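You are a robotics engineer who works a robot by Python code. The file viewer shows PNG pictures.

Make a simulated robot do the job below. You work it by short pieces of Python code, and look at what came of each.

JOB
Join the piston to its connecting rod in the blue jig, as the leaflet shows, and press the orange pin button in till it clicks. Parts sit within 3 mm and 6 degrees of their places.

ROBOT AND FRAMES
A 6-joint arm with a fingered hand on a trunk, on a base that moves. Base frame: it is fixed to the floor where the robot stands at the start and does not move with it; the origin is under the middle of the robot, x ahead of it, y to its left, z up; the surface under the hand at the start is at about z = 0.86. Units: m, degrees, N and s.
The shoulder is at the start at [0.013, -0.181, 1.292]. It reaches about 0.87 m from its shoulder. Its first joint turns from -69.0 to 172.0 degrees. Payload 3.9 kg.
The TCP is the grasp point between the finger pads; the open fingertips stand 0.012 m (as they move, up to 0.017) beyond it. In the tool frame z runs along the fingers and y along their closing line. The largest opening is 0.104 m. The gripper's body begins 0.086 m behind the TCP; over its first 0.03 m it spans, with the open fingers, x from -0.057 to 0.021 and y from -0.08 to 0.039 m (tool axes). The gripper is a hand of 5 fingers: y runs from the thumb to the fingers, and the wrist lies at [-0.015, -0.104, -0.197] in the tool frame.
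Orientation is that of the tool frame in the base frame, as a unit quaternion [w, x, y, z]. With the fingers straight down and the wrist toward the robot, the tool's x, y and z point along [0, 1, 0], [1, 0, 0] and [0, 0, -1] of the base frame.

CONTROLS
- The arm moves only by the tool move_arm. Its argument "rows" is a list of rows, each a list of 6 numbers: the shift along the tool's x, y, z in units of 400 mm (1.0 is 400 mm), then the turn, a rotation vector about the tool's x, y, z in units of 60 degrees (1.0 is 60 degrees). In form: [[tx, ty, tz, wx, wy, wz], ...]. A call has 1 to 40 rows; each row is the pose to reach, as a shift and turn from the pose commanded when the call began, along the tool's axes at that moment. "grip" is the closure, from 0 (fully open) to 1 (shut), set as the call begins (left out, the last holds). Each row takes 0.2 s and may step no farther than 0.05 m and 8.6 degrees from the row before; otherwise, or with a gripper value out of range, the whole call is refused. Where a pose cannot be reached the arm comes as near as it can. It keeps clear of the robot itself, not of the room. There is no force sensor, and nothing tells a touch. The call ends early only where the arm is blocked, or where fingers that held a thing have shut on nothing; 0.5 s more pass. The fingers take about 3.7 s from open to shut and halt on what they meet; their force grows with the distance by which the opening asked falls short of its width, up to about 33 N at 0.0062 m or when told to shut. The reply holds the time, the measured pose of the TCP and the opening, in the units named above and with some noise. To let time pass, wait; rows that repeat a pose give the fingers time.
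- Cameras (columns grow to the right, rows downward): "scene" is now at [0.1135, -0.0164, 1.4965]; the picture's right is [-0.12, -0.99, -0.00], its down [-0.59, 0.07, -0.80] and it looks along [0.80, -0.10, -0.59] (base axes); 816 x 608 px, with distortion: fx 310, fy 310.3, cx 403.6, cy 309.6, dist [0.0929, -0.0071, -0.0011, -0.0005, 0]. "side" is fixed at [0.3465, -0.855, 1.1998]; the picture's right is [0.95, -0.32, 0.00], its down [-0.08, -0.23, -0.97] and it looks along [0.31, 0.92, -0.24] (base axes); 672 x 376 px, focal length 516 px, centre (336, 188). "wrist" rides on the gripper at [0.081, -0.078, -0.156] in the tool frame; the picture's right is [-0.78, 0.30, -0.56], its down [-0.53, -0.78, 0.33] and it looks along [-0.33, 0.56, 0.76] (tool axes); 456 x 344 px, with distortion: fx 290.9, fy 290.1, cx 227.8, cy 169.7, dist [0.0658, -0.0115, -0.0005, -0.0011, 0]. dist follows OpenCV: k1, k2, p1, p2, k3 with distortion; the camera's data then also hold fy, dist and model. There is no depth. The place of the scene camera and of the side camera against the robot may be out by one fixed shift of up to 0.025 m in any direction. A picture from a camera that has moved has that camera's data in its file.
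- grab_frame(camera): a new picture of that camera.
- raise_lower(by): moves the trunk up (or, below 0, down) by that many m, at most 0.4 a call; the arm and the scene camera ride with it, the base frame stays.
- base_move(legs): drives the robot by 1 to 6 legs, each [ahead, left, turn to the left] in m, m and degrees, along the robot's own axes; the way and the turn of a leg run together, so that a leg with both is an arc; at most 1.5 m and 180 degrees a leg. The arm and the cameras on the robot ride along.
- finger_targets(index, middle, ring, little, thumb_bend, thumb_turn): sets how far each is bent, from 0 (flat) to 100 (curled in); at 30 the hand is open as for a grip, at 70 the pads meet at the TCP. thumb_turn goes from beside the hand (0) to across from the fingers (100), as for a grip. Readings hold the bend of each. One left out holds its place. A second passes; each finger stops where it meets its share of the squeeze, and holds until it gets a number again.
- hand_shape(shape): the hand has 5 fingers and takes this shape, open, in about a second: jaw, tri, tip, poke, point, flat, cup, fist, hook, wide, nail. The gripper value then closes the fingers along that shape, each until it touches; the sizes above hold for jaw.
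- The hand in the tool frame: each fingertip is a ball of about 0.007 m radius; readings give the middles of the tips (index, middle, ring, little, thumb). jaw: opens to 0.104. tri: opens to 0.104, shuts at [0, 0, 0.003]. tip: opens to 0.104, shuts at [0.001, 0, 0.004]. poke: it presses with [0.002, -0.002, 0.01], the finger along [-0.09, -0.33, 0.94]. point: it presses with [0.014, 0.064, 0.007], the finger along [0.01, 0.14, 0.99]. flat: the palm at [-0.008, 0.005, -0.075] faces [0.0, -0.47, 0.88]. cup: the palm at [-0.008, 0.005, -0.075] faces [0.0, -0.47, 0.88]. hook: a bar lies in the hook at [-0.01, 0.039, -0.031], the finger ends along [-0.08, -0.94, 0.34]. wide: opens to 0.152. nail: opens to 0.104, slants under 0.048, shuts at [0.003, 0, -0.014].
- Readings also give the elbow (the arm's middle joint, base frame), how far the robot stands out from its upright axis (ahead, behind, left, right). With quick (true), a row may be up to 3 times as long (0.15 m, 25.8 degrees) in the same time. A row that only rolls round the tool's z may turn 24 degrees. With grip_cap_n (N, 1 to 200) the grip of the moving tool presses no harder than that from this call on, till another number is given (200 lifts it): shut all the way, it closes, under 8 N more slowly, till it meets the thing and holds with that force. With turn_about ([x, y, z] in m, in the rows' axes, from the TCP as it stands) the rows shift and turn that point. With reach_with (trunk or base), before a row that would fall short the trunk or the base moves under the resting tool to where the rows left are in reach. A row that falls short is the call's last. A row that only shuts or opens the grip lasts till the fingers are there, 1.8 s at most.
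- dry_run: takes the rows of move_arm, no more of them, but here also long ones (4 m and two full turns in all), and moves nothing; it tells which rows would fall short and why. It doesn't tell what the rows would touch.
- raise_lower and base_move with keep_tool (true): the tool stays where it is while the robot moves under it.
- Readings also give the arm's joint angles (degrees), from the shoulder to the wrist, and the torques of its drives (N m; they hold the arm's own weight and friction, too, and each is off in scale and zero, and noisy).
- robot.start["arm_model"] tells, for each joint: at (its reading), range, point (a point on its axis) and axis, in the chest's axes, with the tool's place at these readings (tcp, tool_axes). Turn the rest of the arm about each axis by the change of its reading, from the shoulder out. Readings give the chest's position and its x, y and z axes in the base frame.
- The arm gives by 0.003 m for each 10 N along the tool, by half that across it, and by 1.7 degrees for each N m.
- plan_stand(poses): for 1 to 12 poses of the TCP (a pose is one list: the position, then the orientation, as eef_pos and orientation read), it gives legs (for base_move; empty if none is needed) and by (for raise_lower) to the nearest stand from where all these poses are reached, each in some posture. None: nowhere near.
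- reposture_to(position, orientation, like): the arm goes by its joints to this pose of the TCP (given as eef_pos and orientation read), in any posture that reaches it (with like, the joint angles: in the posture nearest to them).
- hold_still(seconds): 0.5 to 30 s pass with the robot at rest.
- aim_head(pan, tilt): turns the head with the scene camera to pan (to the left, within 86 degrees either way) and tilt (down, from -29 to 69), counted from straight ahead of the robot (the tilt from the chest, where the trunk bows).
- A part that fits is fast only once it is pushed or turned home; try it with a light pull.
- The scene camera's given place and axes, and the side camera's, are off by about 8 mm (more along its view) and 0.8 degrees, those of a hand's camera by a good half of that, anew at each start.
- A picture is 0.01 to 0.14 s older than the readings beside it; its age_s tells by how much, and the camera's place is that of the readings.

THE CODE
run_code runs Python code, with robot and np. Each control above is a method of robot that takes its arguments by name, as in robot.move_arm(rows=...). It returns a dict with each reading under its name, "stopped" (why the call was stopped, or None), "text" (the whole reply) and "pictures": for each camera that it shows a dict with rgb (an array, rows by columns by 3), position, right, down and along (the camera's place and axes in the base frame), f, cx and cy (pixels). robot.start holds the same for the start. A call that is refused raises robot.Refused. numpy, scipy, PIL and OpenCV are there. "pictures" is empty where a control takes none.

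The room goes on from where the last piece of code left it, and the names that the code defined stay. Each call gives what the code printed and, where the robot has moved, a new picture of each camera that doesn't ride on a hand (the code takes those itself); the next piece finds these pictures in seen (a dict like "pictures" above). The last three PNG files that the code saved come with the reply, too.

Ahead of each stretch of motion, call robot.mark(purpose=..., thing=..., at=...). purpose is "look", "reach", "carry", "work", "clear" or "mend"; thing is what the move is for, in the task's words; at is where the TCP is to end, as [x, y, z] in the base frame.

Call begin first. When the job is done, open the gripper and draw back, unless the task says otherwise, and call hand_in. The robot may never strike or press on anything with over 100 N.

Request:
begin()

```text
The code runs in /workdir/runs/start0.
time_s: 0.0
eef_pos: [0.5833, -0.1818, 1.1543]
orientation: [-0.001, 0.708, 0.707, -0.001]
finger_gap: 0.1039
shape: jaw
bend: [30.0, 30.0, 30.0, 30.0, 30.0, 97.0]
fingertips: [[0.0062, 0.0579, 0.003], [-0.011, 0.0587, 0.0042], [-0.0277, 0.0586, 0.0003], [-0.0419, 0.0573, -0.0188], [-0.0003, -0.0591, 0.0017]]
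joint angles: [52.6, -8.5, 0.0, 95.5, -8.8, -110.4, -0.9]
joint torques: [18.37, -0.81, -1.02, 4.62, -0.34, 0.79, 0.11]
elbow: [0.2894, -0.1334, 1.1133]
trunk travel left (down, up): [-0.395, 0.062]
robot x, y, heading: [0.0003, -0.0027, -0.2]
stands out: [0.659, 0.284, 0.284, 0.284]
chest position: [-0.0253, -0.0013, 1.2915]
chest axes: [[0.9999, 0.0, -0.0131], [0.0, 1.0, 0.0017], [0.0131, -0.0017, 0.9999]]
head pan, tilt: [-6.9, 35.7]
at 0 s; pictures: scene, side
```

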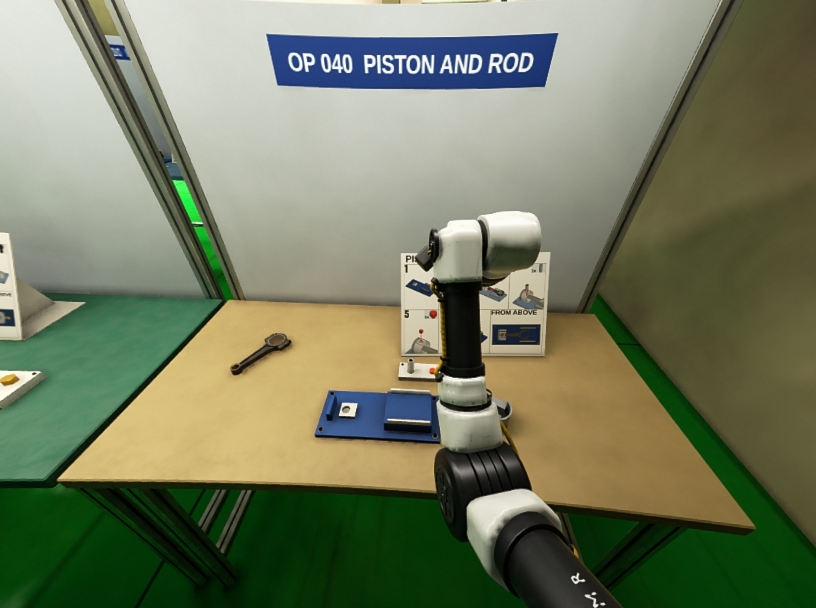

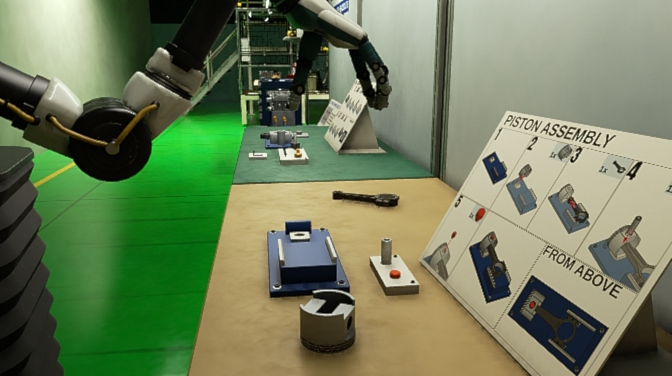

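```python
from PIL import Image
import cv2, json
print(robot.start.keys())
print(robot.start['arm_model'])
P0 = robot.start['pictures']
for k,v in P0.items(): print(k,{a:b for a,b in v.items() if a!='rgb'})
def crop(p,box,s,name):
    rgb = p['rgb'] if isinstance(p,dict) else p
    im=Image.fromarray(rgb).crop(box); im=im.resize((int(im.width*s),int(im.height*s)),Image.LANCZOS); im.save(name)
crop(P0['side'],(410,100,672,376),4,'a.png')
crop(P0['scene'],(380,230,570,380),6,'b.png')
w=robot.grab_frame(camera='wrist')
print(w['text']); W0=w['pictures']['wrist']
print({a:b for a,b in W0.items() if a!='rgb'})
crop(W0,(0,0,456,344),2.5,'c.png')
```

```text
dict_keys(['stopped', 'text', 'time_s', 'eef_pos', 'orientation', 'finger_gap', 'shape', 'bend', 'fingertips', 'joint angles', 'joint torques', 'elbow', 'trunk travel left (down, up)', 'robot x, y, heading', 'stands out', 'chest position', 'chest axes', 'head pan, tilt', 'pictures', 'arm_model'])
{'at': [52.6, -8.46, 0.0, 95.53, -8.76, -110.38, -0.88], 'range': [[-66.0, 170.0], [-23.0, 147.0], [0.0, 0.0], [2.0, 144.0], [-164.0, 164.0], [-115.0, 115.0], [-172.0, 172.0]], 'point': [[0.0378, -0.1094, 0.0012], [0.0378, -0.1791, 0.0014], [0.1159, -0.1646, -0.0582], [0.3163, -0.1307, -0.1734], [0.3926, -0.1276, -0.1065], [0.5005, -0.192, 0.0681], [0.5342, -0.1921, 0.0246]], 'axis': [[0.0, -1.0, 0.0017], [-0.6061, -0.0013, -0.7954], [0.0, 0.0, 0.0], [0.1171, -0.9893, -0.0875], [0.5274, -0.0128, 0.8495], [-0.0124, -0.9999, -0.0073], [0.6126, -0.0018, -0.7904]], 'slides': [False, False, False, False, False, False, False], 'tcp': [0.6076, -0.1774, -0.1277], 'tool_axes': [[0.0004, 1.0, -0.0021], [0.9999, -0.0003, 0.0136], [0.0136, -0.0021, -0.9999]]}
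scene {'position': array([ 0.1135, -0.0164,  1.4965]), 'right': array([-1.195e-01, -9.928e-01, -1.000e-04]), 'down': array([-0.5902,  0.0711, -0.8041]), 'along': array([ 0.7984, -0.096 , -0.5944]), 'f': 310.0, 'cx': 403.6, 'cy': 309.6, 'fy': 310.3, 'dist': array([ 0.0929, -0.0071, -0.0011, -0.0005,  0.    ]), 'model': 'radial', 'age_s': 0.015}
wrist {'position': array([ 0.5065, -0.1006,  1.3085]), 'right': array([ 0.2956, -0.7764,  0.5565]), 'down': array([-0.7774, -0.5342, -0.3322]), 'along': array([ 0.5553, -0.3344, -0.7615]), 'f': 290.9, 'cx': 227.8, 'cy': 169.7, 'fy': 290.1, 'dist': array([ 0.0658, -0.0115, -0.0005, -0.0011,  0.    ]), 'model': 'radial', 'age_s': 0.026}
side {'position': array([ 0.3465, -0.855 ,  1.1998]), 'right': array([ 0.9487, -0.3161,  0.    ]), 'down': array([-0.0764, -0.2292, -0.9704]), 'along': array([ 0.3067,  0.9206, -0.2416]), 'f': 516.5, 'cx': 336.0, 'cy': 188.0, 'age_s': 0.036}
taken
{'position': array([ 0.5065, -0.1006,  1.3085]), 'right': array([ 0.2956, -0.7764,  0.5565]), 'down': array([-0.7774, -0.5342, -0.3322]), 'along': array([ 0.5553, -0.3344, -0.7615]), 'f': 290.9, 'cx': 227.8, 'cy': 169.7, 'fy': 290.1, 'dist': array([ 0.0658, -0.0115, -0.0005, -0.0011,  0.    ]), 'model': 'radial', 'age_s': 0.026}
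at 0 s; pictures: a.png, b.png, c.png
```

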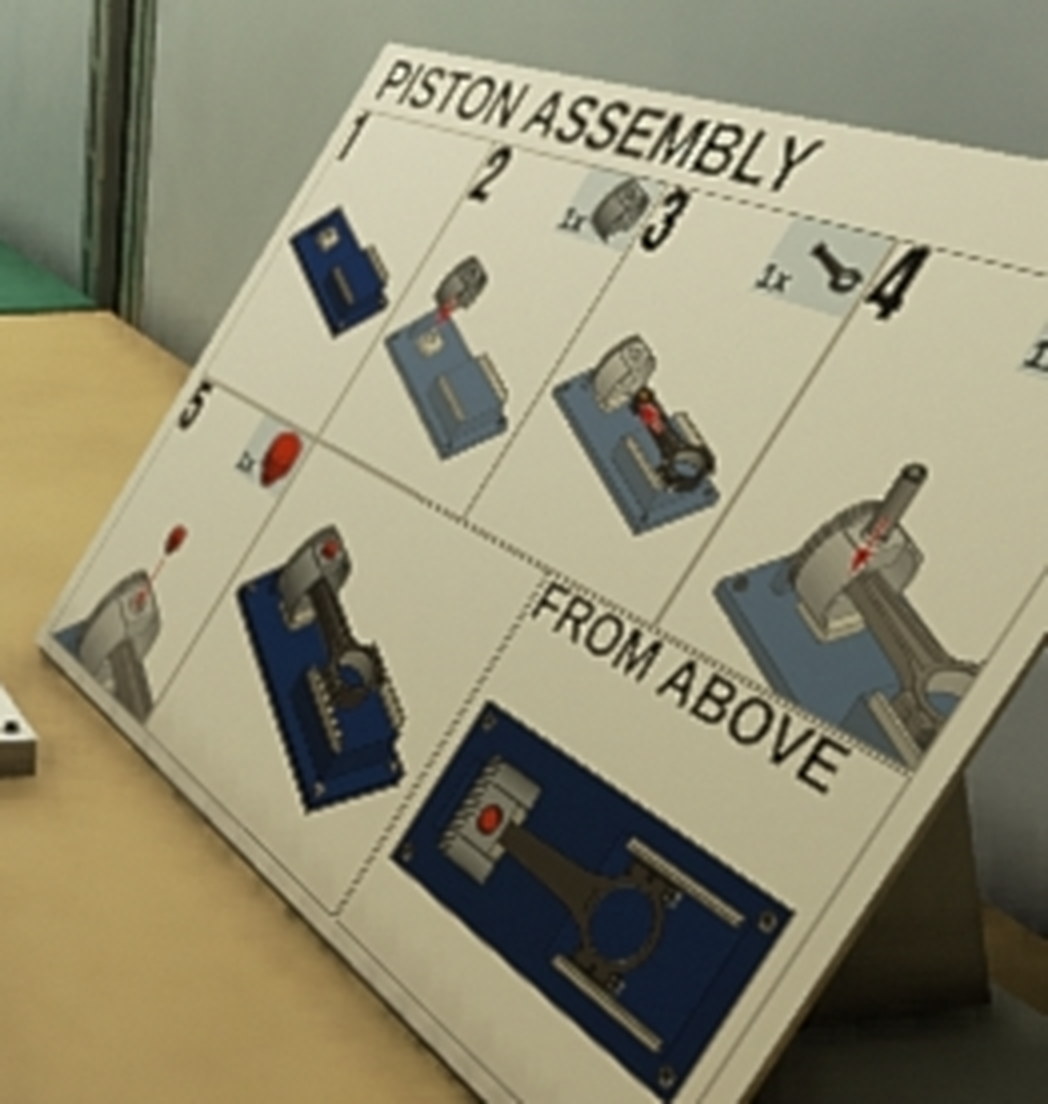

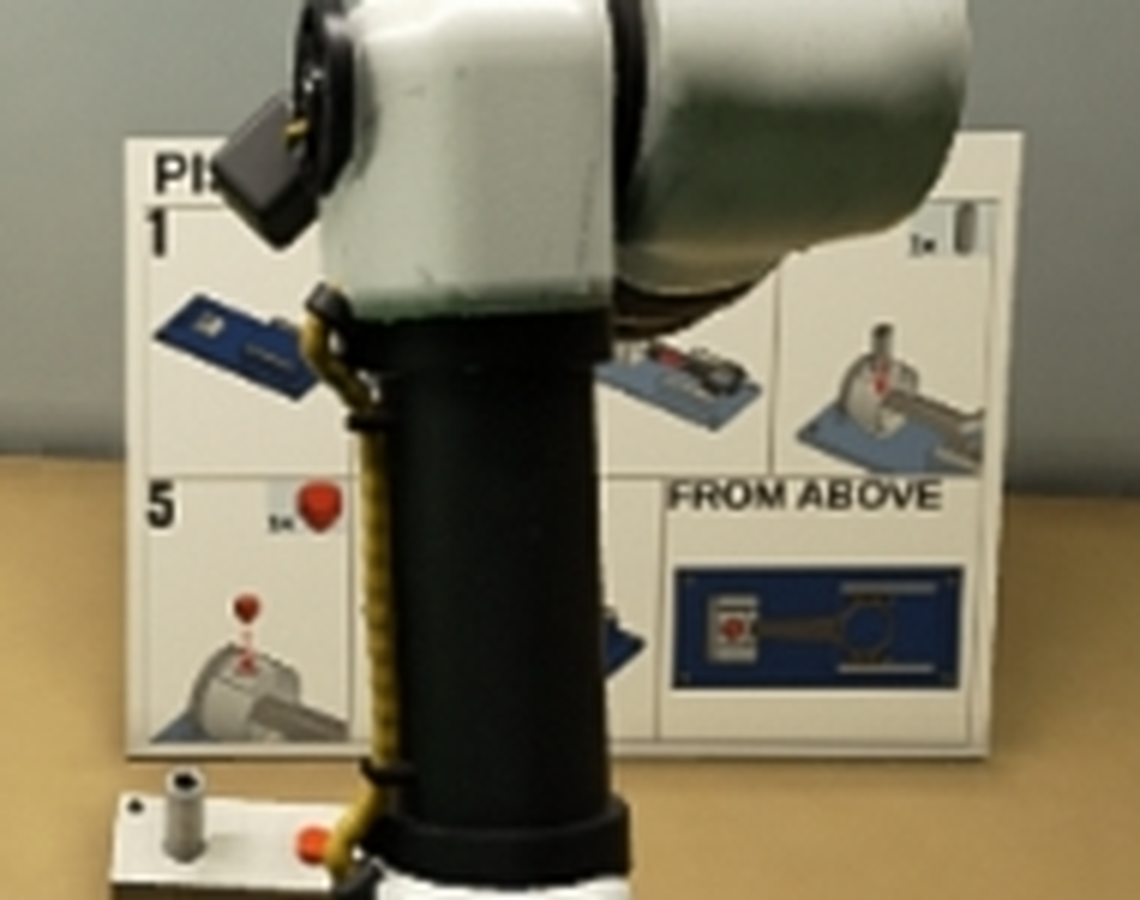

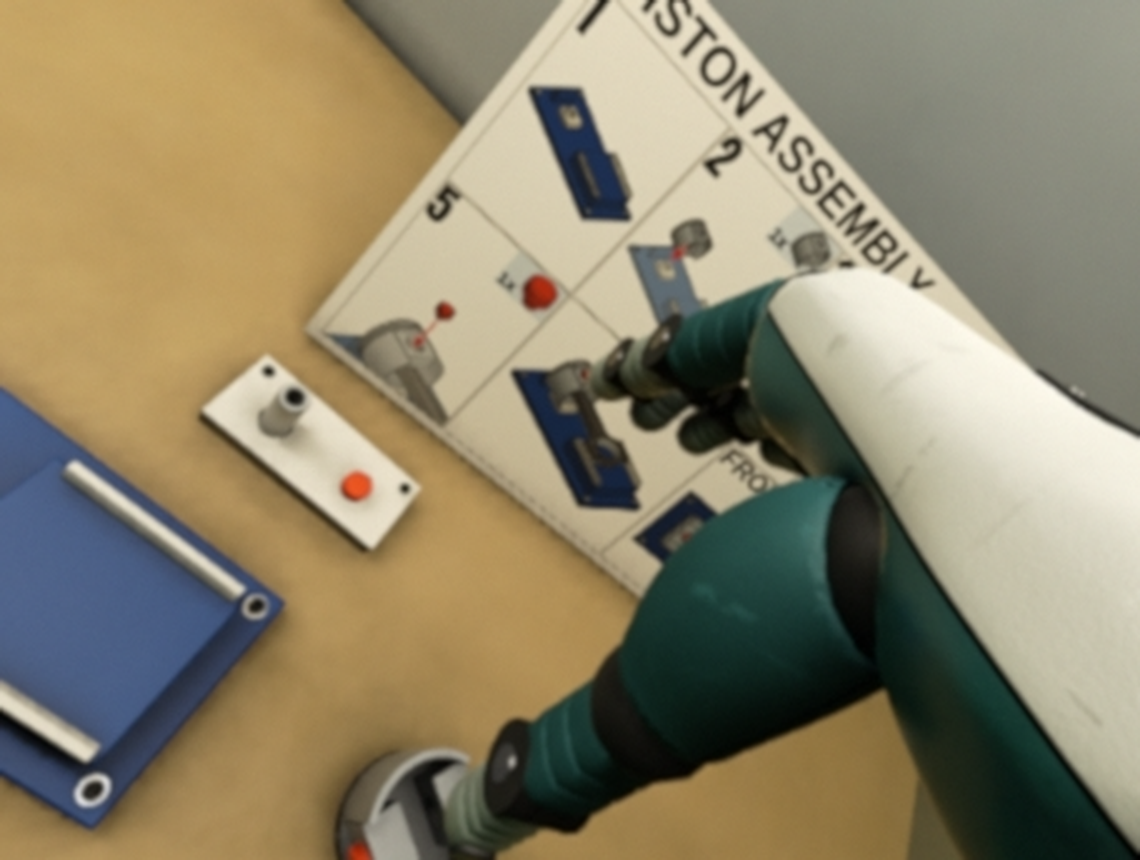

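```python
def avg(cam,n=6):
    ps=[robot.grab_frame(camera=cam)['pictures'][cam] for _ in range(n)]
    p=dict(ps[-1]); p['rgb']=np.clip(np.mean([q['rgb'].astype(float) for q in ps],0)+.5,0,255).astype(np.uint8)
    for k in ['position','right','down','along']: p[k]=np.mean([q[k] for q in ps],0)
    return p
S0=avg('side');C0=avg('scene');W0=avg('wrist')
crop(S0,(250,180,440,370),6,'a.png')
crop(C0,(215,320,535,460),4.5,'b.png')
crop(S0,(290,280,370,360),12,'c.png')
```

```text
at 0 s; pictures: a.png, b.png, c.png
```

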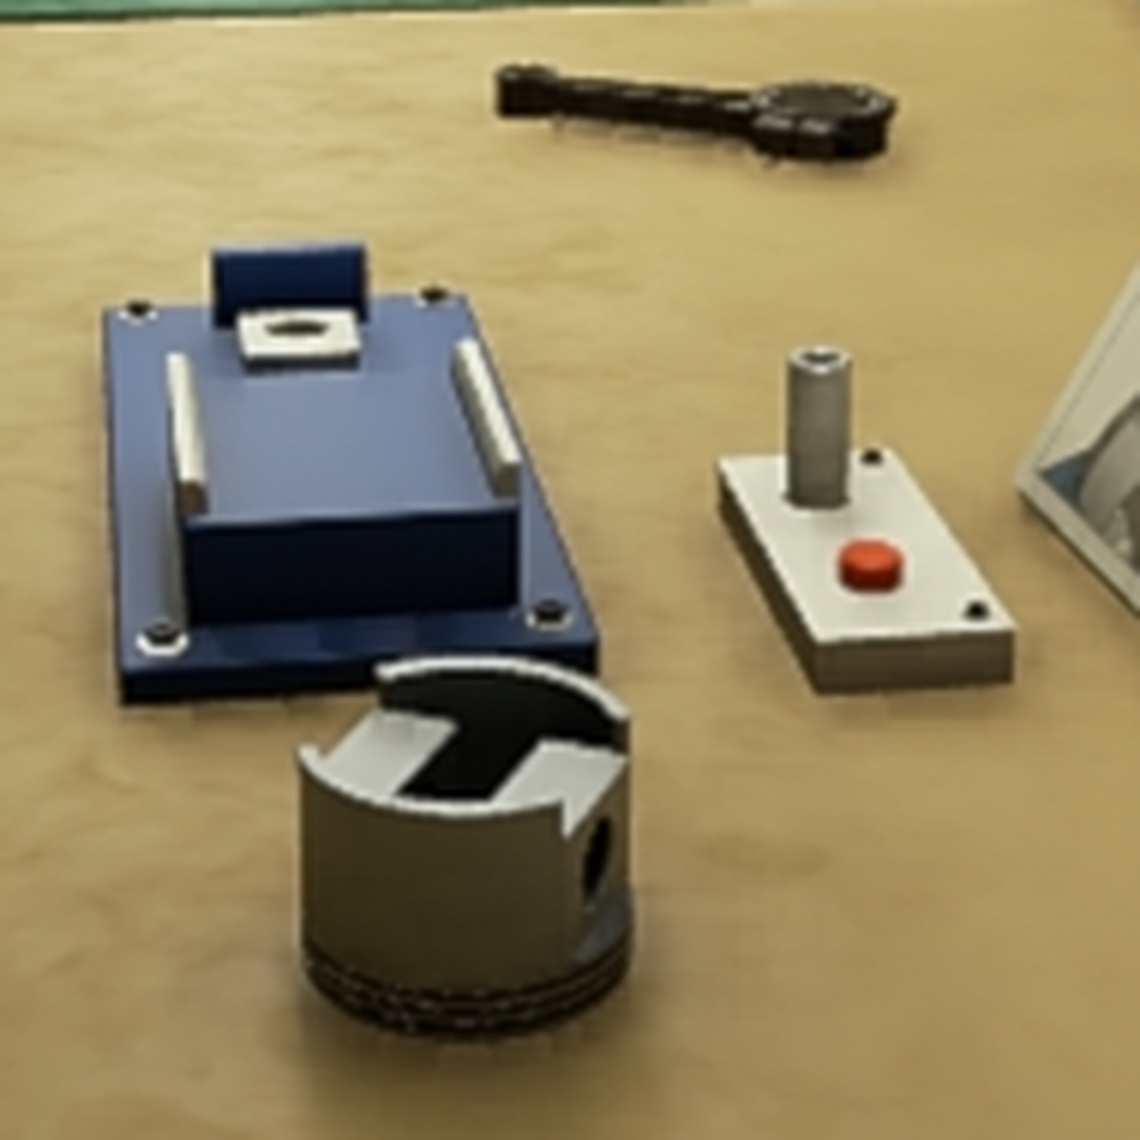

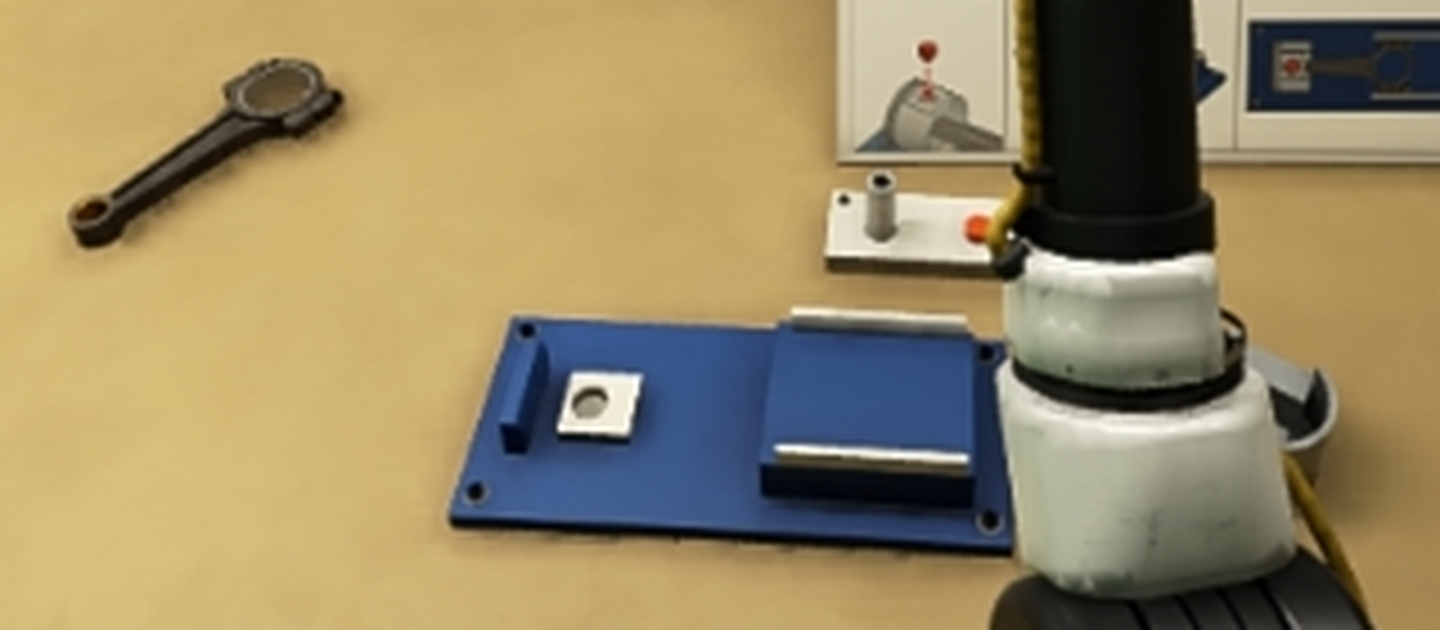

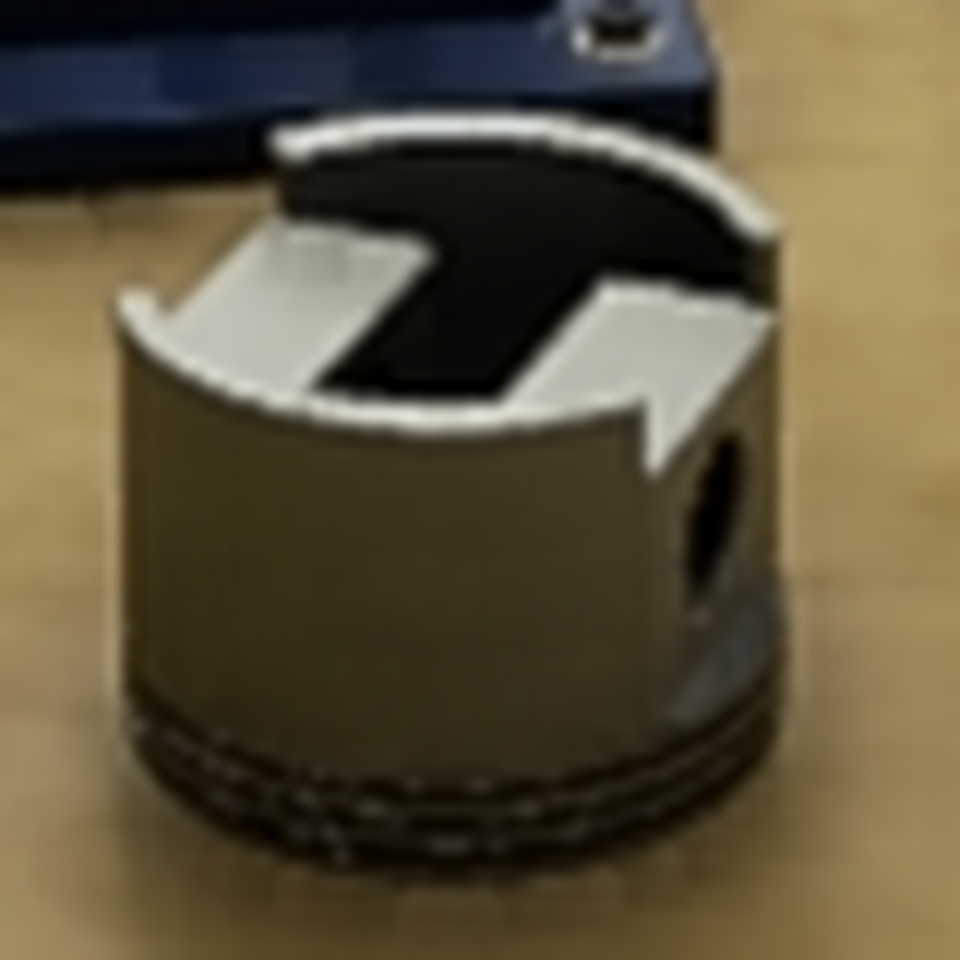

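```python
from scipy.spatial.transform import Rotation as Rot
from scipy.optimize import least_squares
def Kd(p):
    K=np.array([[p['f'],0,p['cx']],[0,p.get('fy',p['f']),p['cy']],[0,0,1.]])
    return K,np.array(p.get('dist',np.zeros(5)),float)
def Rc(p):
    M=np.array([p['right'],p['down'],p['along']],float).T
    u,s,vt=np.linalg.svd(M); return u@vt
def ray(p,uv):
    K,d=Kd(p)
    x=cv2.undistortPointsIter(np.array([[uv]],float),K,d,None,None,(cv2.TERM_CRITERIA_COUNT|cv2.TERM_CRITERIA_EPS,50,1e-9))[0,0]
    v=Rc(p)@np.array([x[0],x[1],1.]); return np.array(p['position'],float),v/np.linalg.norm(v)
def proj(p,X):
    K,d=Kd(p); X=np.atleast_2d(np.array(X,float))
    Xc=(X-np.array(p['position']))@Rc(p)
    return cv2.projectPoints(Xc,np.zeros(3),np.zeros(3),K,d)[0][:,0]
def onz(p,uv,z):
    o,v=ray(p,uv); return o+v*(z-o[2])/v[2]
def tri(obs):
    A=np.zeros((3,3));b=np.zeros(3)
    for p,uv in obs:
        o,v=ray(p,uv);M=np.eye(3)-np.outer(v,v);A+=M;b+=M@o
    X=np.linalg.solve(A,b)
    return X,[np.round(proj(p,X)[0]-uv,1) for p,uv in obs]
def gcrop(p,box,s,name,step=10,pts=None,lines=None,gamma=1.0):
    rgb = p['rgb'] if isinstance(p,dict) else p
    if gamma!=1: rgb=(255*(rgb/255.)**gamma).astype(np.uint8)
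    im=Image.fromarray(rgb).crop(box); im=np.array(im.resize((int(im.width*s),int(im.height*s)),Image.BICUBIC))
    f=lambda u,v:(int(round((u-box[0]+.5)*s)),int(round((v-box[1]+.5)*s)))
    if step:
        for u in range((box[0]//step+1)*step,box[2],step):
            x=f(u,0)[0]; cv2.line(im,(x,0),(x,8),(255,255,0),1); cv2.putText(im,str(u),(x-12,20),0,.4,(255,255,0),1)
            for v in range((box[1]//step+1)*step,box[3],step): cv2.circle(im,f(u,v),1,(0,255,255),-1)
        for v in range((box[1]//step+1)*step,box[3],step):
            y=f(0,v)[1]; cv2.line(im,(0,y),(8,y),(255,255,0),1); cv2.putText(im,str(v),(10,y+4),0,.4,(255,255,0),1)
    if pts is not None:
        for q in proj(p,pts): cv2.circle(im,f(*q),3,(255,0,255),1)
    if lines is not None:
        for L in lines:
            q=np.array([f(*a) for a in proj(p,L)],np.int32); cv2.polylines(im,[q],False,(0,255,0),1,cv2.LINE_AA)
    Image.fromarray(im).save(name)
gcrop(W0,(0,120,200,344),5,'a.png')
gcrop(C0,(305,345,455,450),8,'b.png')
gcrop(S0,(255,210,435,310),7,'c.png')
```

```text
at 0 s; pictures: a.png, b.png, c.png
```

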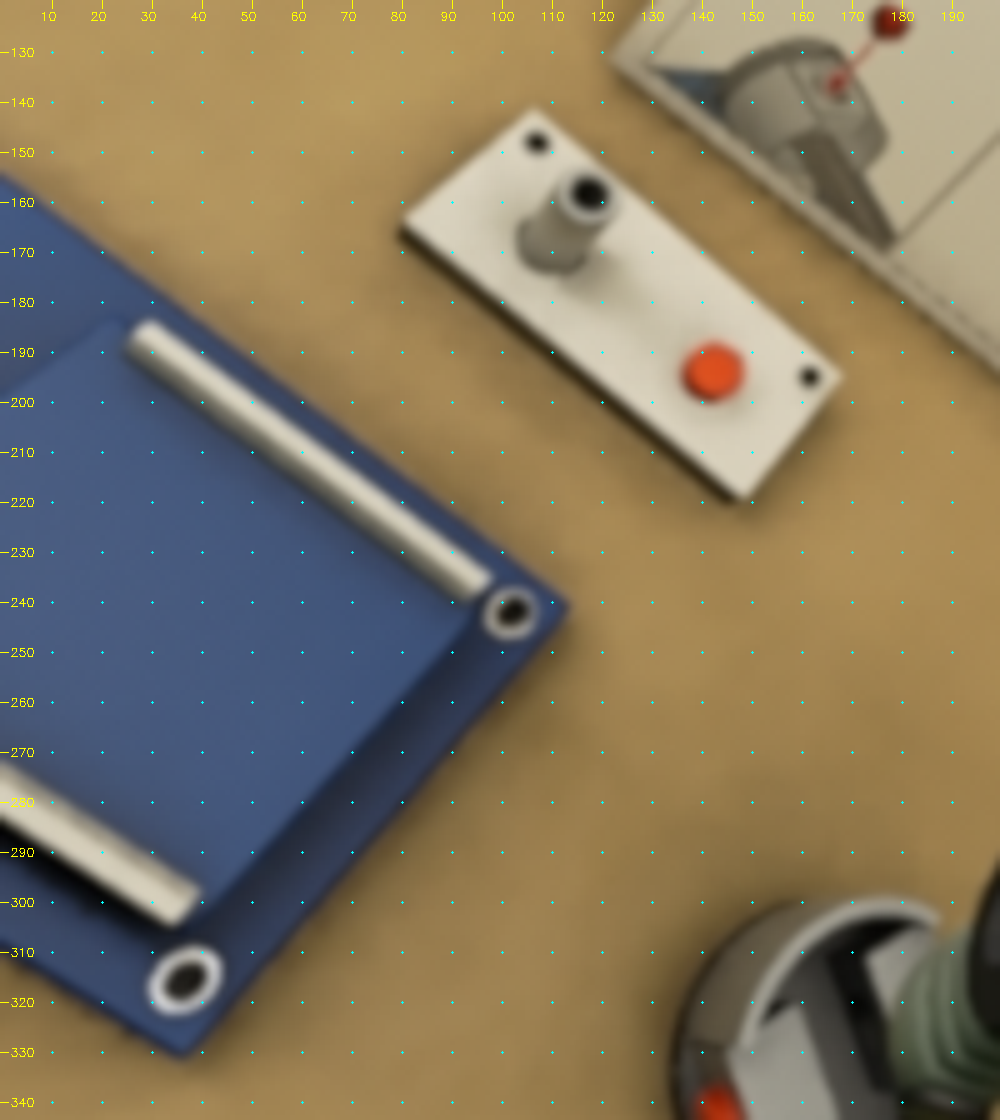

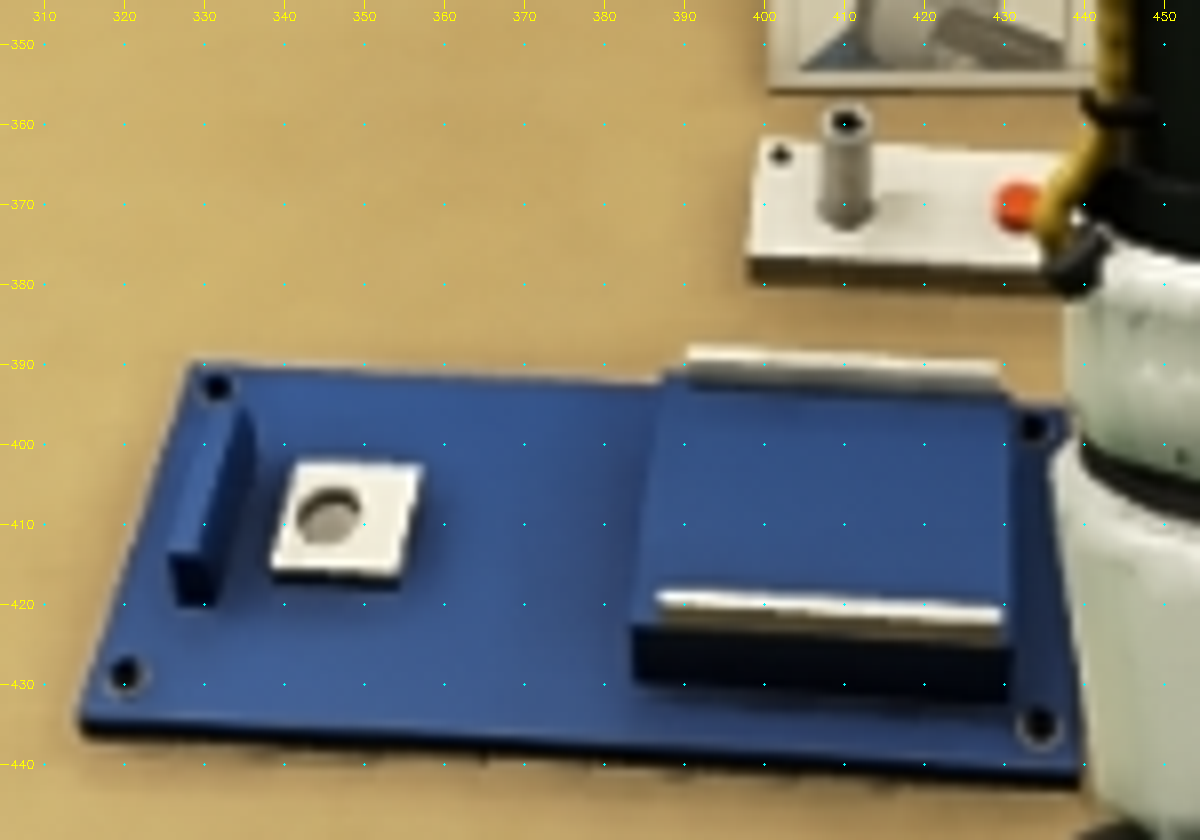

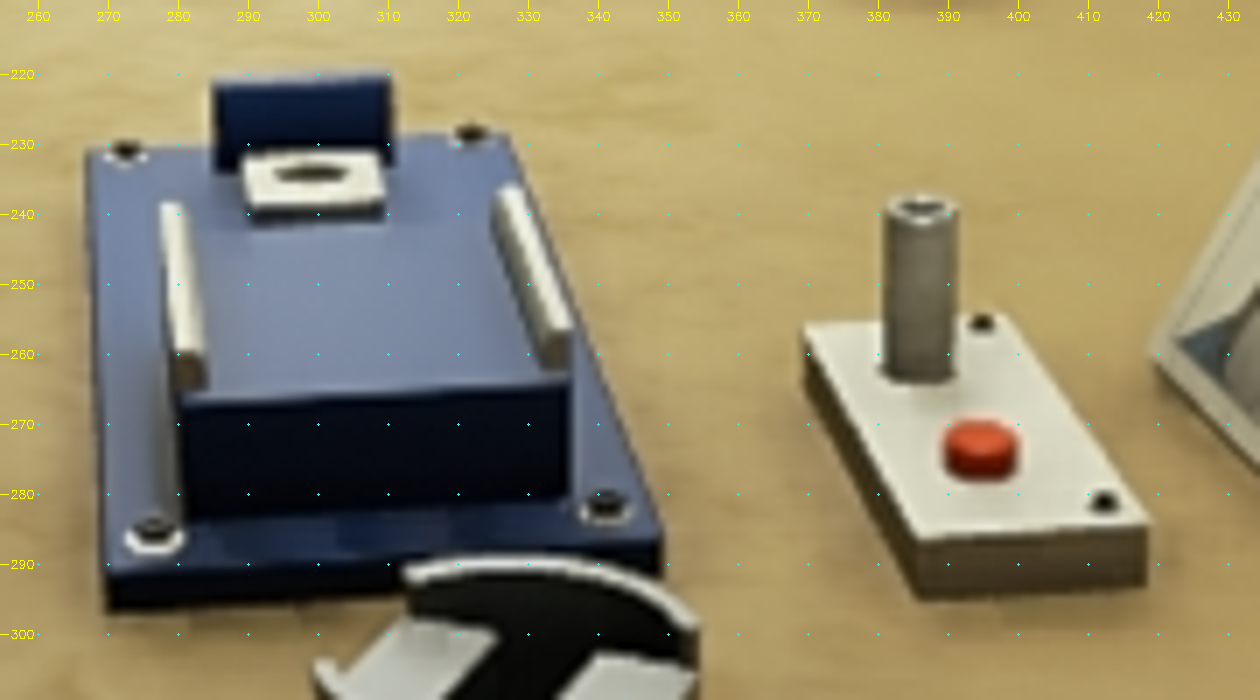

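```python
def px(box,s): return lambda x,y:(box[0]+x/s-.5,box[1]+y/s-.5)
w_=px((0,120),5);c_=px((305,345),8);s_=px((255,210),7)
PIC={'W0':W0,'C0':C0,'S0':S0}
OBS={
'tA':{'W0':w_(537,143),'C0':c_(780,154),'S0':s_(982,322)},
'tB':{'W0':w_(810,376),'S0':s_(1104,501)},
'pin':{'W0':w_(589,193),'C0':c_(847,122),'S0':s_(922,208)},
'btn':{'W0':w_(716,369),'C0':c_(1018,203),'S0':s_(981,437)},
'tNL':{'W0':w_(402,220),'C0':c_(747,255),'S0':s_(804,326)},
'tFL':{'W0':w_(535,107),'C0':c_(762,138),'S0':s_(1003,315)},
'tFR':{'W0':w_(844,376),'S0':s_(1152,522)},
'tNR':{'W0':w_(745,499),'S0':s_(918,538)},
'jFR':{'W0':w_(513,611),'C0':c_(1033,427),'S0':s_(605,503)},
'jNR':{'W0':w_(186,980),'C0':c_(1040,724),'S0':s_(154,530)},
'jNL':{'C0':c_(125,673),'S0':s_(126,150)},
'jFL':{'C0':c_(217,386),'S0':s_(470,133)},
'pFL':{'C0':c_(296,462),'S0':s_(378,151)},
'pFR':{'C0':c_(424,465),'S0':s_(387,203)},
'pNR':{'C0':c_(401,575),'S0':s_(247,208)},
'pNL':{'C0':c_(271,571),'S0':s_(241,154)},
'hole':{'C0':c_(329,515),'S0':s_(311,173)},
'rFL':{'W0':w_(142,327),'C0':c_(687,353),'S0':s_(507,188)},
'rFR':{'W0':w_(486,584),'C0':c_(998,368),'S0':s_(560,329)},
'rNR':{'W0':w_(188,909),'C0':c_(1002,614),'S0':s_(188,352)},
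'rNL':{'C0':c_(657,598),'S0':s_(171,204)},
'sNR':{'C0':c_(1013,646),'S0':s_(180,403)},
}
np.set_printoptions(precision=4,suppress=True,linewidth=160)
for k,o in OBS.items():
    X,r=tri([(PIC[c],np.array(uv)) for c,uv in o.items()]); print(k,X,list(o),r)
for k in ['tA','tB','jFR','jNR']:
    print(k,[ (c,onz(PIC[c],uv,0.875)) for c,uv in OBS[k].items()])
gcrop(W0,(110,0,340,260),4.5,'a.png')
gcrop(C0,(392,245,557,365),7,'b.png')
gcrop(S0,(410,100,672,376),4,'c.png',step=20)
```

```text
tA [ 0.7177 -0.0858  0.868 ] ['W0', 'C0', 'S0'] [array([-7. ,  4.7]), array([ 0.4, -2.3]), array([ 3.7, -0.3])]
tB [ 0.698  -0.195   0.8725] ['W0', 'S0'] [array([-3.9,  3.8]), array([ 4.9, -2.4])]
pin [ 0.6921 -0.1052  0.9075] ['W0', 'C0', 'S0'] [array([-7.7,  5.4]), array([ 0.5, -2.5]), array([ 4. , -0.4])]
btn [ 0.6809 -0.1637  0.8735] ['W0', 'C0', 'S0'] [array([-7.3,  4.1]), array([ 1. , -2.4]), array([ 3.7, -0.2])]
tNL [ 0.6765 -0.0694  0.8651] ['W0', 'C0', 'S0'] [array([-7.3,  5.1]), array([ 0.3, -2.4]), array([3.6, 0.1])]
tFL [ 0.7272 -0.0799  0.8671] ['W0', 'C0', 'S0'] [array([-7. ,  5.4]), array([ 0.2, -2.3]), array([ 4.1, -0.6])]
tFR [ 0.7046 -0.2052  0.8712] ['W0', 'S0'] [array([-3.8,  3.8]), array([ 5. , -2.5])]
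tNR [ 0.6534 -0.1955  0.8698] ['W0', 'S0'] [array([-4. ,  4.1]), array([ 5.1, -2. ])]
jFR [ 0.5958 -0.1513  0.8638] ['W0', 'C0', 'S0'] [array([-7.1,  4.8]), array([ 0.8, -1.7]), array([4.1, 0.1])]
jNR [ 0.497  -0.1329  0.8631] ['W0', 'C0', 'S0'] [array([-7.2,  5.3]), array([ 0.8, -0.8]), array([3.8, 0.4])]
jNL [0.538  0.1188 0.867 ] ['C0', 'S0'] [array([0. , 0.7]), array([ 0.6, -0.5])]
jFL [0.6347 0.1011 0.8668] ['C0', 'S0'] [array([0. , 0.2]), array([ 0.2, -0.2])]
pFL [0.5992 0.0748 0.8731] ['C0', 'S0'] [array([-0. , -0.1]), array([-0.1,  0.1])]
pFR [0.5923 0.037  0.8721] ['C0', 'S0'] [array([0. , 0.4]), array([ 0.4, -0.3])]
pNR [0.5551 0.0432 0.8728] ['C0', 'S0'] [array([0. , 0.5]), array([ 0.4, -0.4])]
pNL [0.5613 0.0798 0.8748] ['C0', 'S0'] [array([-0. , -0.1]), array([-0.,  0.])]
hole [0.578  0.0643 0.8731] ['C0', 'S0'] [array([0. , 0.3]), array([ 0.3, -0.3])]
rFL [ 0.6081 -0.0432  0.9003] ['W0', 'C0', 'S0'] [array([-8.5,  7.1]), array([-0.2, -2. ]), array([4.2, 0.2])]
rFR [ 0.5902 -0.1376  0.9006] ['W0', 'C0', 'S0'] [array([-8.2,  5.5]), array([ 0.8, -1.8]), array([4.3, 0.1])]
rNR [ 0.5081 -0.1225  0.8992] ['W0', 'C0', 'S0'] [array([-8.1,  6.2]), array([ 0.7, -1.1]), array([4. , 0.5])]
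rNL [ 0.5192 -0.0282  0.9018] ['C0', 'S0'] [array([0. , 0.3]), array([ 0.3, -0.2])]
sNR [ 0.5007 -0.1232  0.89  ] ['C0', 'S0'] [array([0.1, 0.6]), array([ 0.6, -0.5])]
tA [('W0', array([ 0.727, -0.09 ,  0.875])), ('C0', array([ 0.7027, -0.0829,  0.875 ])), ('S0', array([ 0.7033, -0.1015,  0.875 ]))]
tB [('W0', array([ 0.7059, -0.1972,  0.875 ])), ('S0', array([ 0.6842, -0.2056,  0.875 ]))]
jFR [('W0', array([ 0.6027, -0.1548,  0.875 ])), ('C0', array([ 0.5826, -0.1461,  0.875 ])), ('S0', array([ 0.5817, -0.1725,  0.875 ]))]
jNR [('W0', array([ 0.5037, -0.1354,  0.875 ])), ('C0', array([ 0.4881, -0.1287,  0.875 ])), ('S0', array([ 0.4866, -0.1553,  0.875 ]))]
at 0 s; pictures: a.png, b.png, c.png
```

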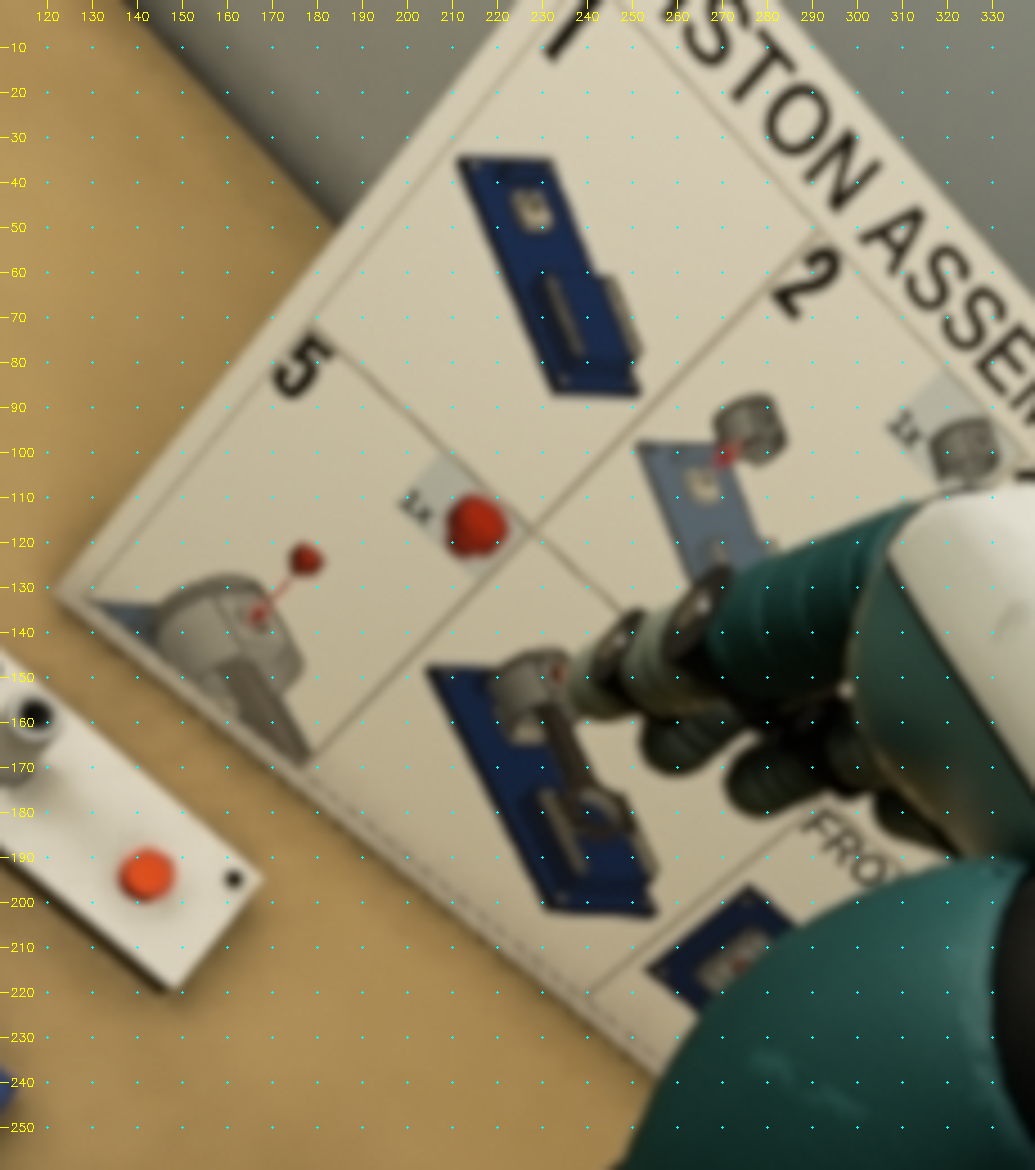

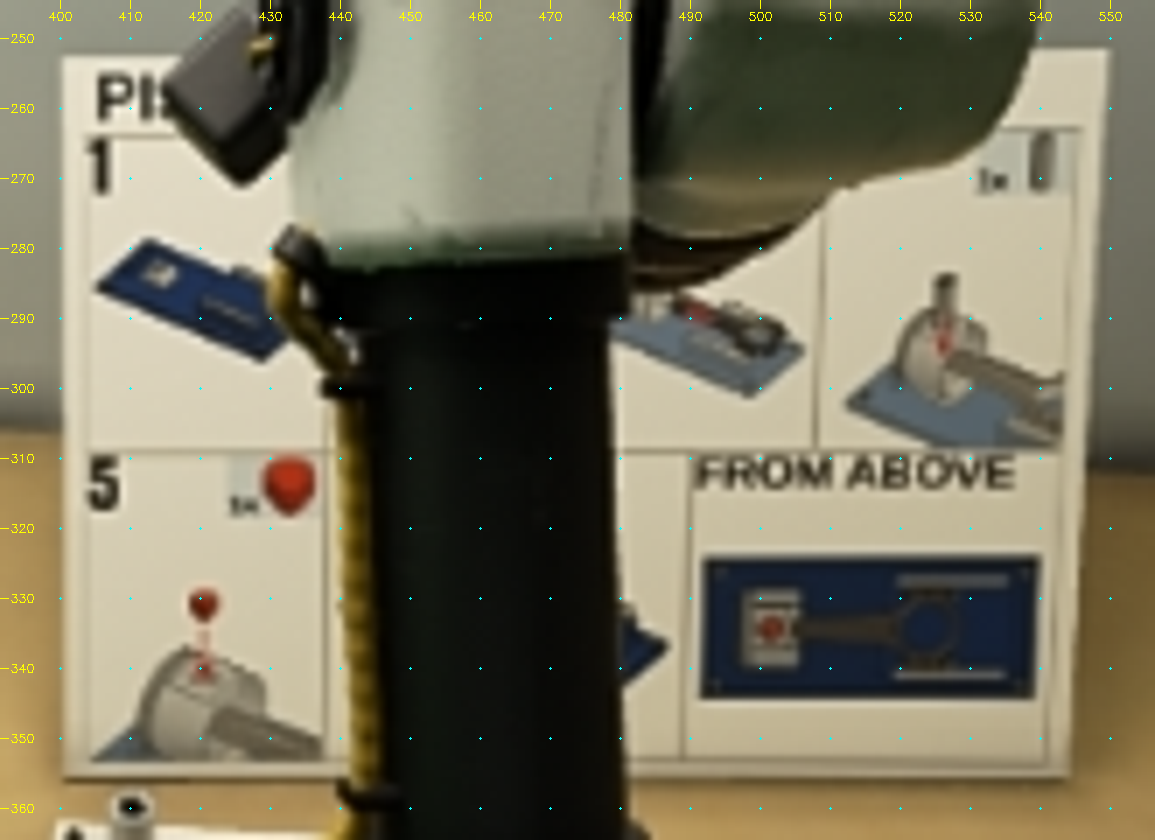

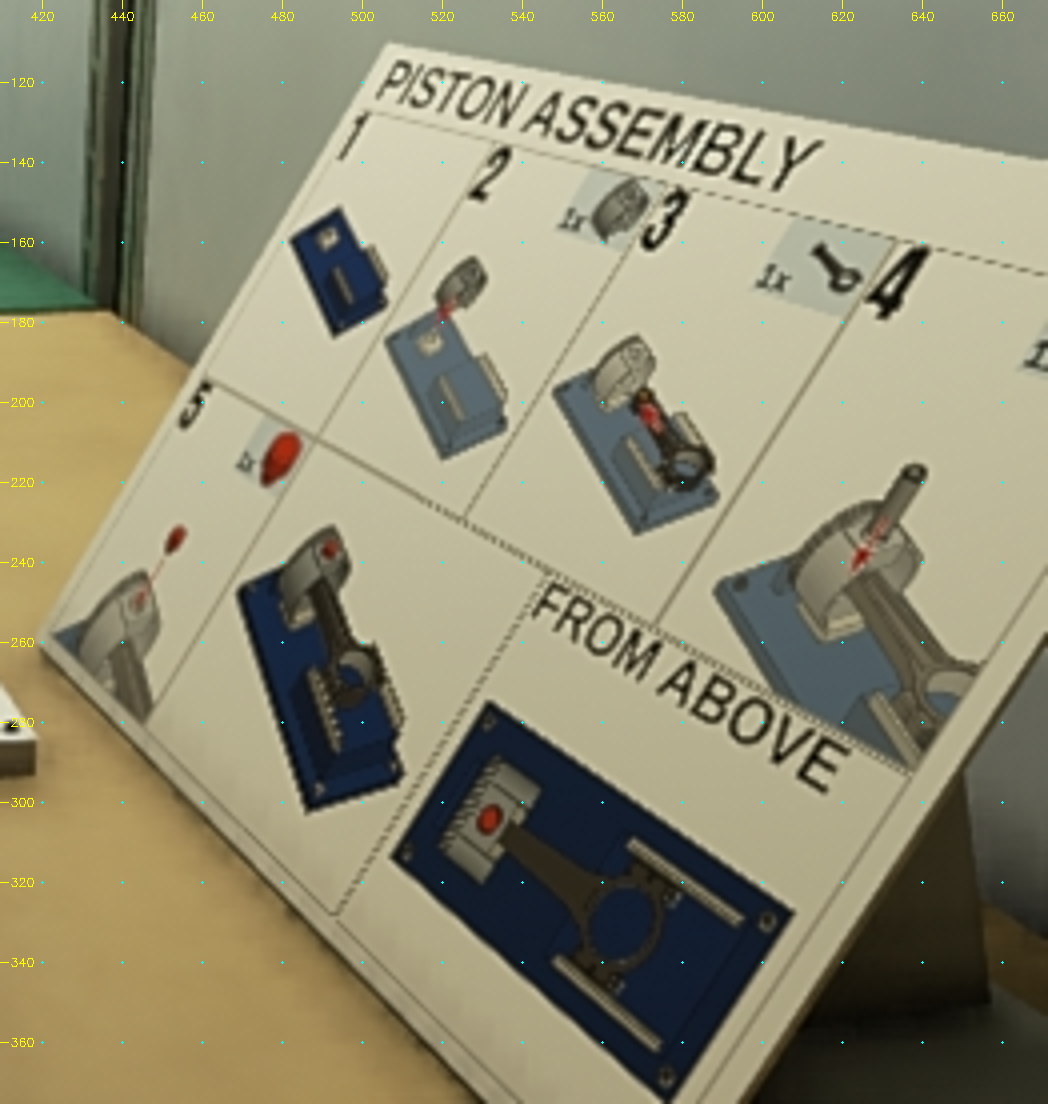

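```python
w_=px((110,0),4.5);c_=px((392,245),7);s_=px((410,100),4)
OBS.update({
'L5b':{'W0':w_(305,559),'C0':c_(203,604),'S0':s_(175,539)},
'L5i':{'W0':w_(476,526),'C0':c_(289,484),'S0':s_(281,457)},
'L1a':{'W0':w_(456,157),'C0':c_(94,288),'S0':s_(289,240)},
'L1b':{'W0':w_(551,159),'C0':c_(147,237),'S0':s_(341,205)},
'L1c':{'W0':w_(553,396),'C0':c_(263,362),'S0':s_(335,339)},
'L1d':{'W0':w_(643,398),'S0':s_(389,303)},
'L1p':{'W0':w_(533,209),'C0':c_(159,272),'S0':s_(328,239)},
'LTL':{'C0':c_(61,56),'S0':s_(388,42)},
'LBL':{'W0':w_(54,594),'C0':c_(63,776),'S0':s_(36,638)},
'L6a':{'W0':w_(425,666),'S0':s_(236,591)},
'L6c':{'W0':w_(547,913),'S0':s_(308,815)},
'L6d':{'W0':w_(660,917),'C0':c_(670,647),'S0':s_(408,775)},
'LAa':{'W0':w_(748,884),'C0':c_(702,555),'S0':s_(487,699)},
'LAb':{'W0':w_(644,970),'C0':c_(699,699),'S0':s_(389,856)},
'LAc':{'C0':c_(1042,555),'S0':s_(796,912)},
'LAo':{'C0':c_(771,628),'S0':s_(490,819)},
'L4a':{'C0':c_(843,404),'S0':s_(713,580)},
'L3c':{'C0':c_(750,398),'S0':s_(637,536)},
})
def pose(r):
    q=r['orientation']; return np.array(r['eef_pos'],float),Rot.from_quat([q[1],q[2],q[3],q[0]]).as_matrix()
p0,R0=pose(robot.start)
tips=p0+np.array(robot.start['fingertips'])@R0.T
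gcrop(S0,(270,0,410,125),8,'a.png',pts=tips,gamma=.6)
gcrop(W0,(160,100,456,344),4,'b.png',pts=tips,gamma=.6)
print(proj(S0,tips),proj(W0,tips))
print(w.keys())
# rectify top view
src=np.float32([s_(487,699),s_(796,912),s_(672,1108),s_(389,856)])
dst=np.float32([[40,40],[40+1120,40],[40+1120,40+480],[40,40+480]])
H=cv2.getPerspectiveTransform(src,dst)
Image.fromarray((255*(cv2.warpPerspective(S0['rgb'],H,(1200,560),flags=cv2.INTER_CUBIC)/255.)**.6).astype(np.uint8)).save('c.png')
```

```text
[[382.0468  95.0053]
 [387.5108  96.6688]
 [392.5598  94.5611]
 [396.5723  80.497 ]
 [302.7375  95.9279]] [[241.7553 153.4265]
 [257.8905 165.4317]
 [276.7622 175.2406]
 [307.6457 178.4727]
 [193.0361 324.2107]]
dict_keys(['stopped', 'text', 'taken', 'pictures'])
at 0 s; pictures: a.png, b.png, c.png
```

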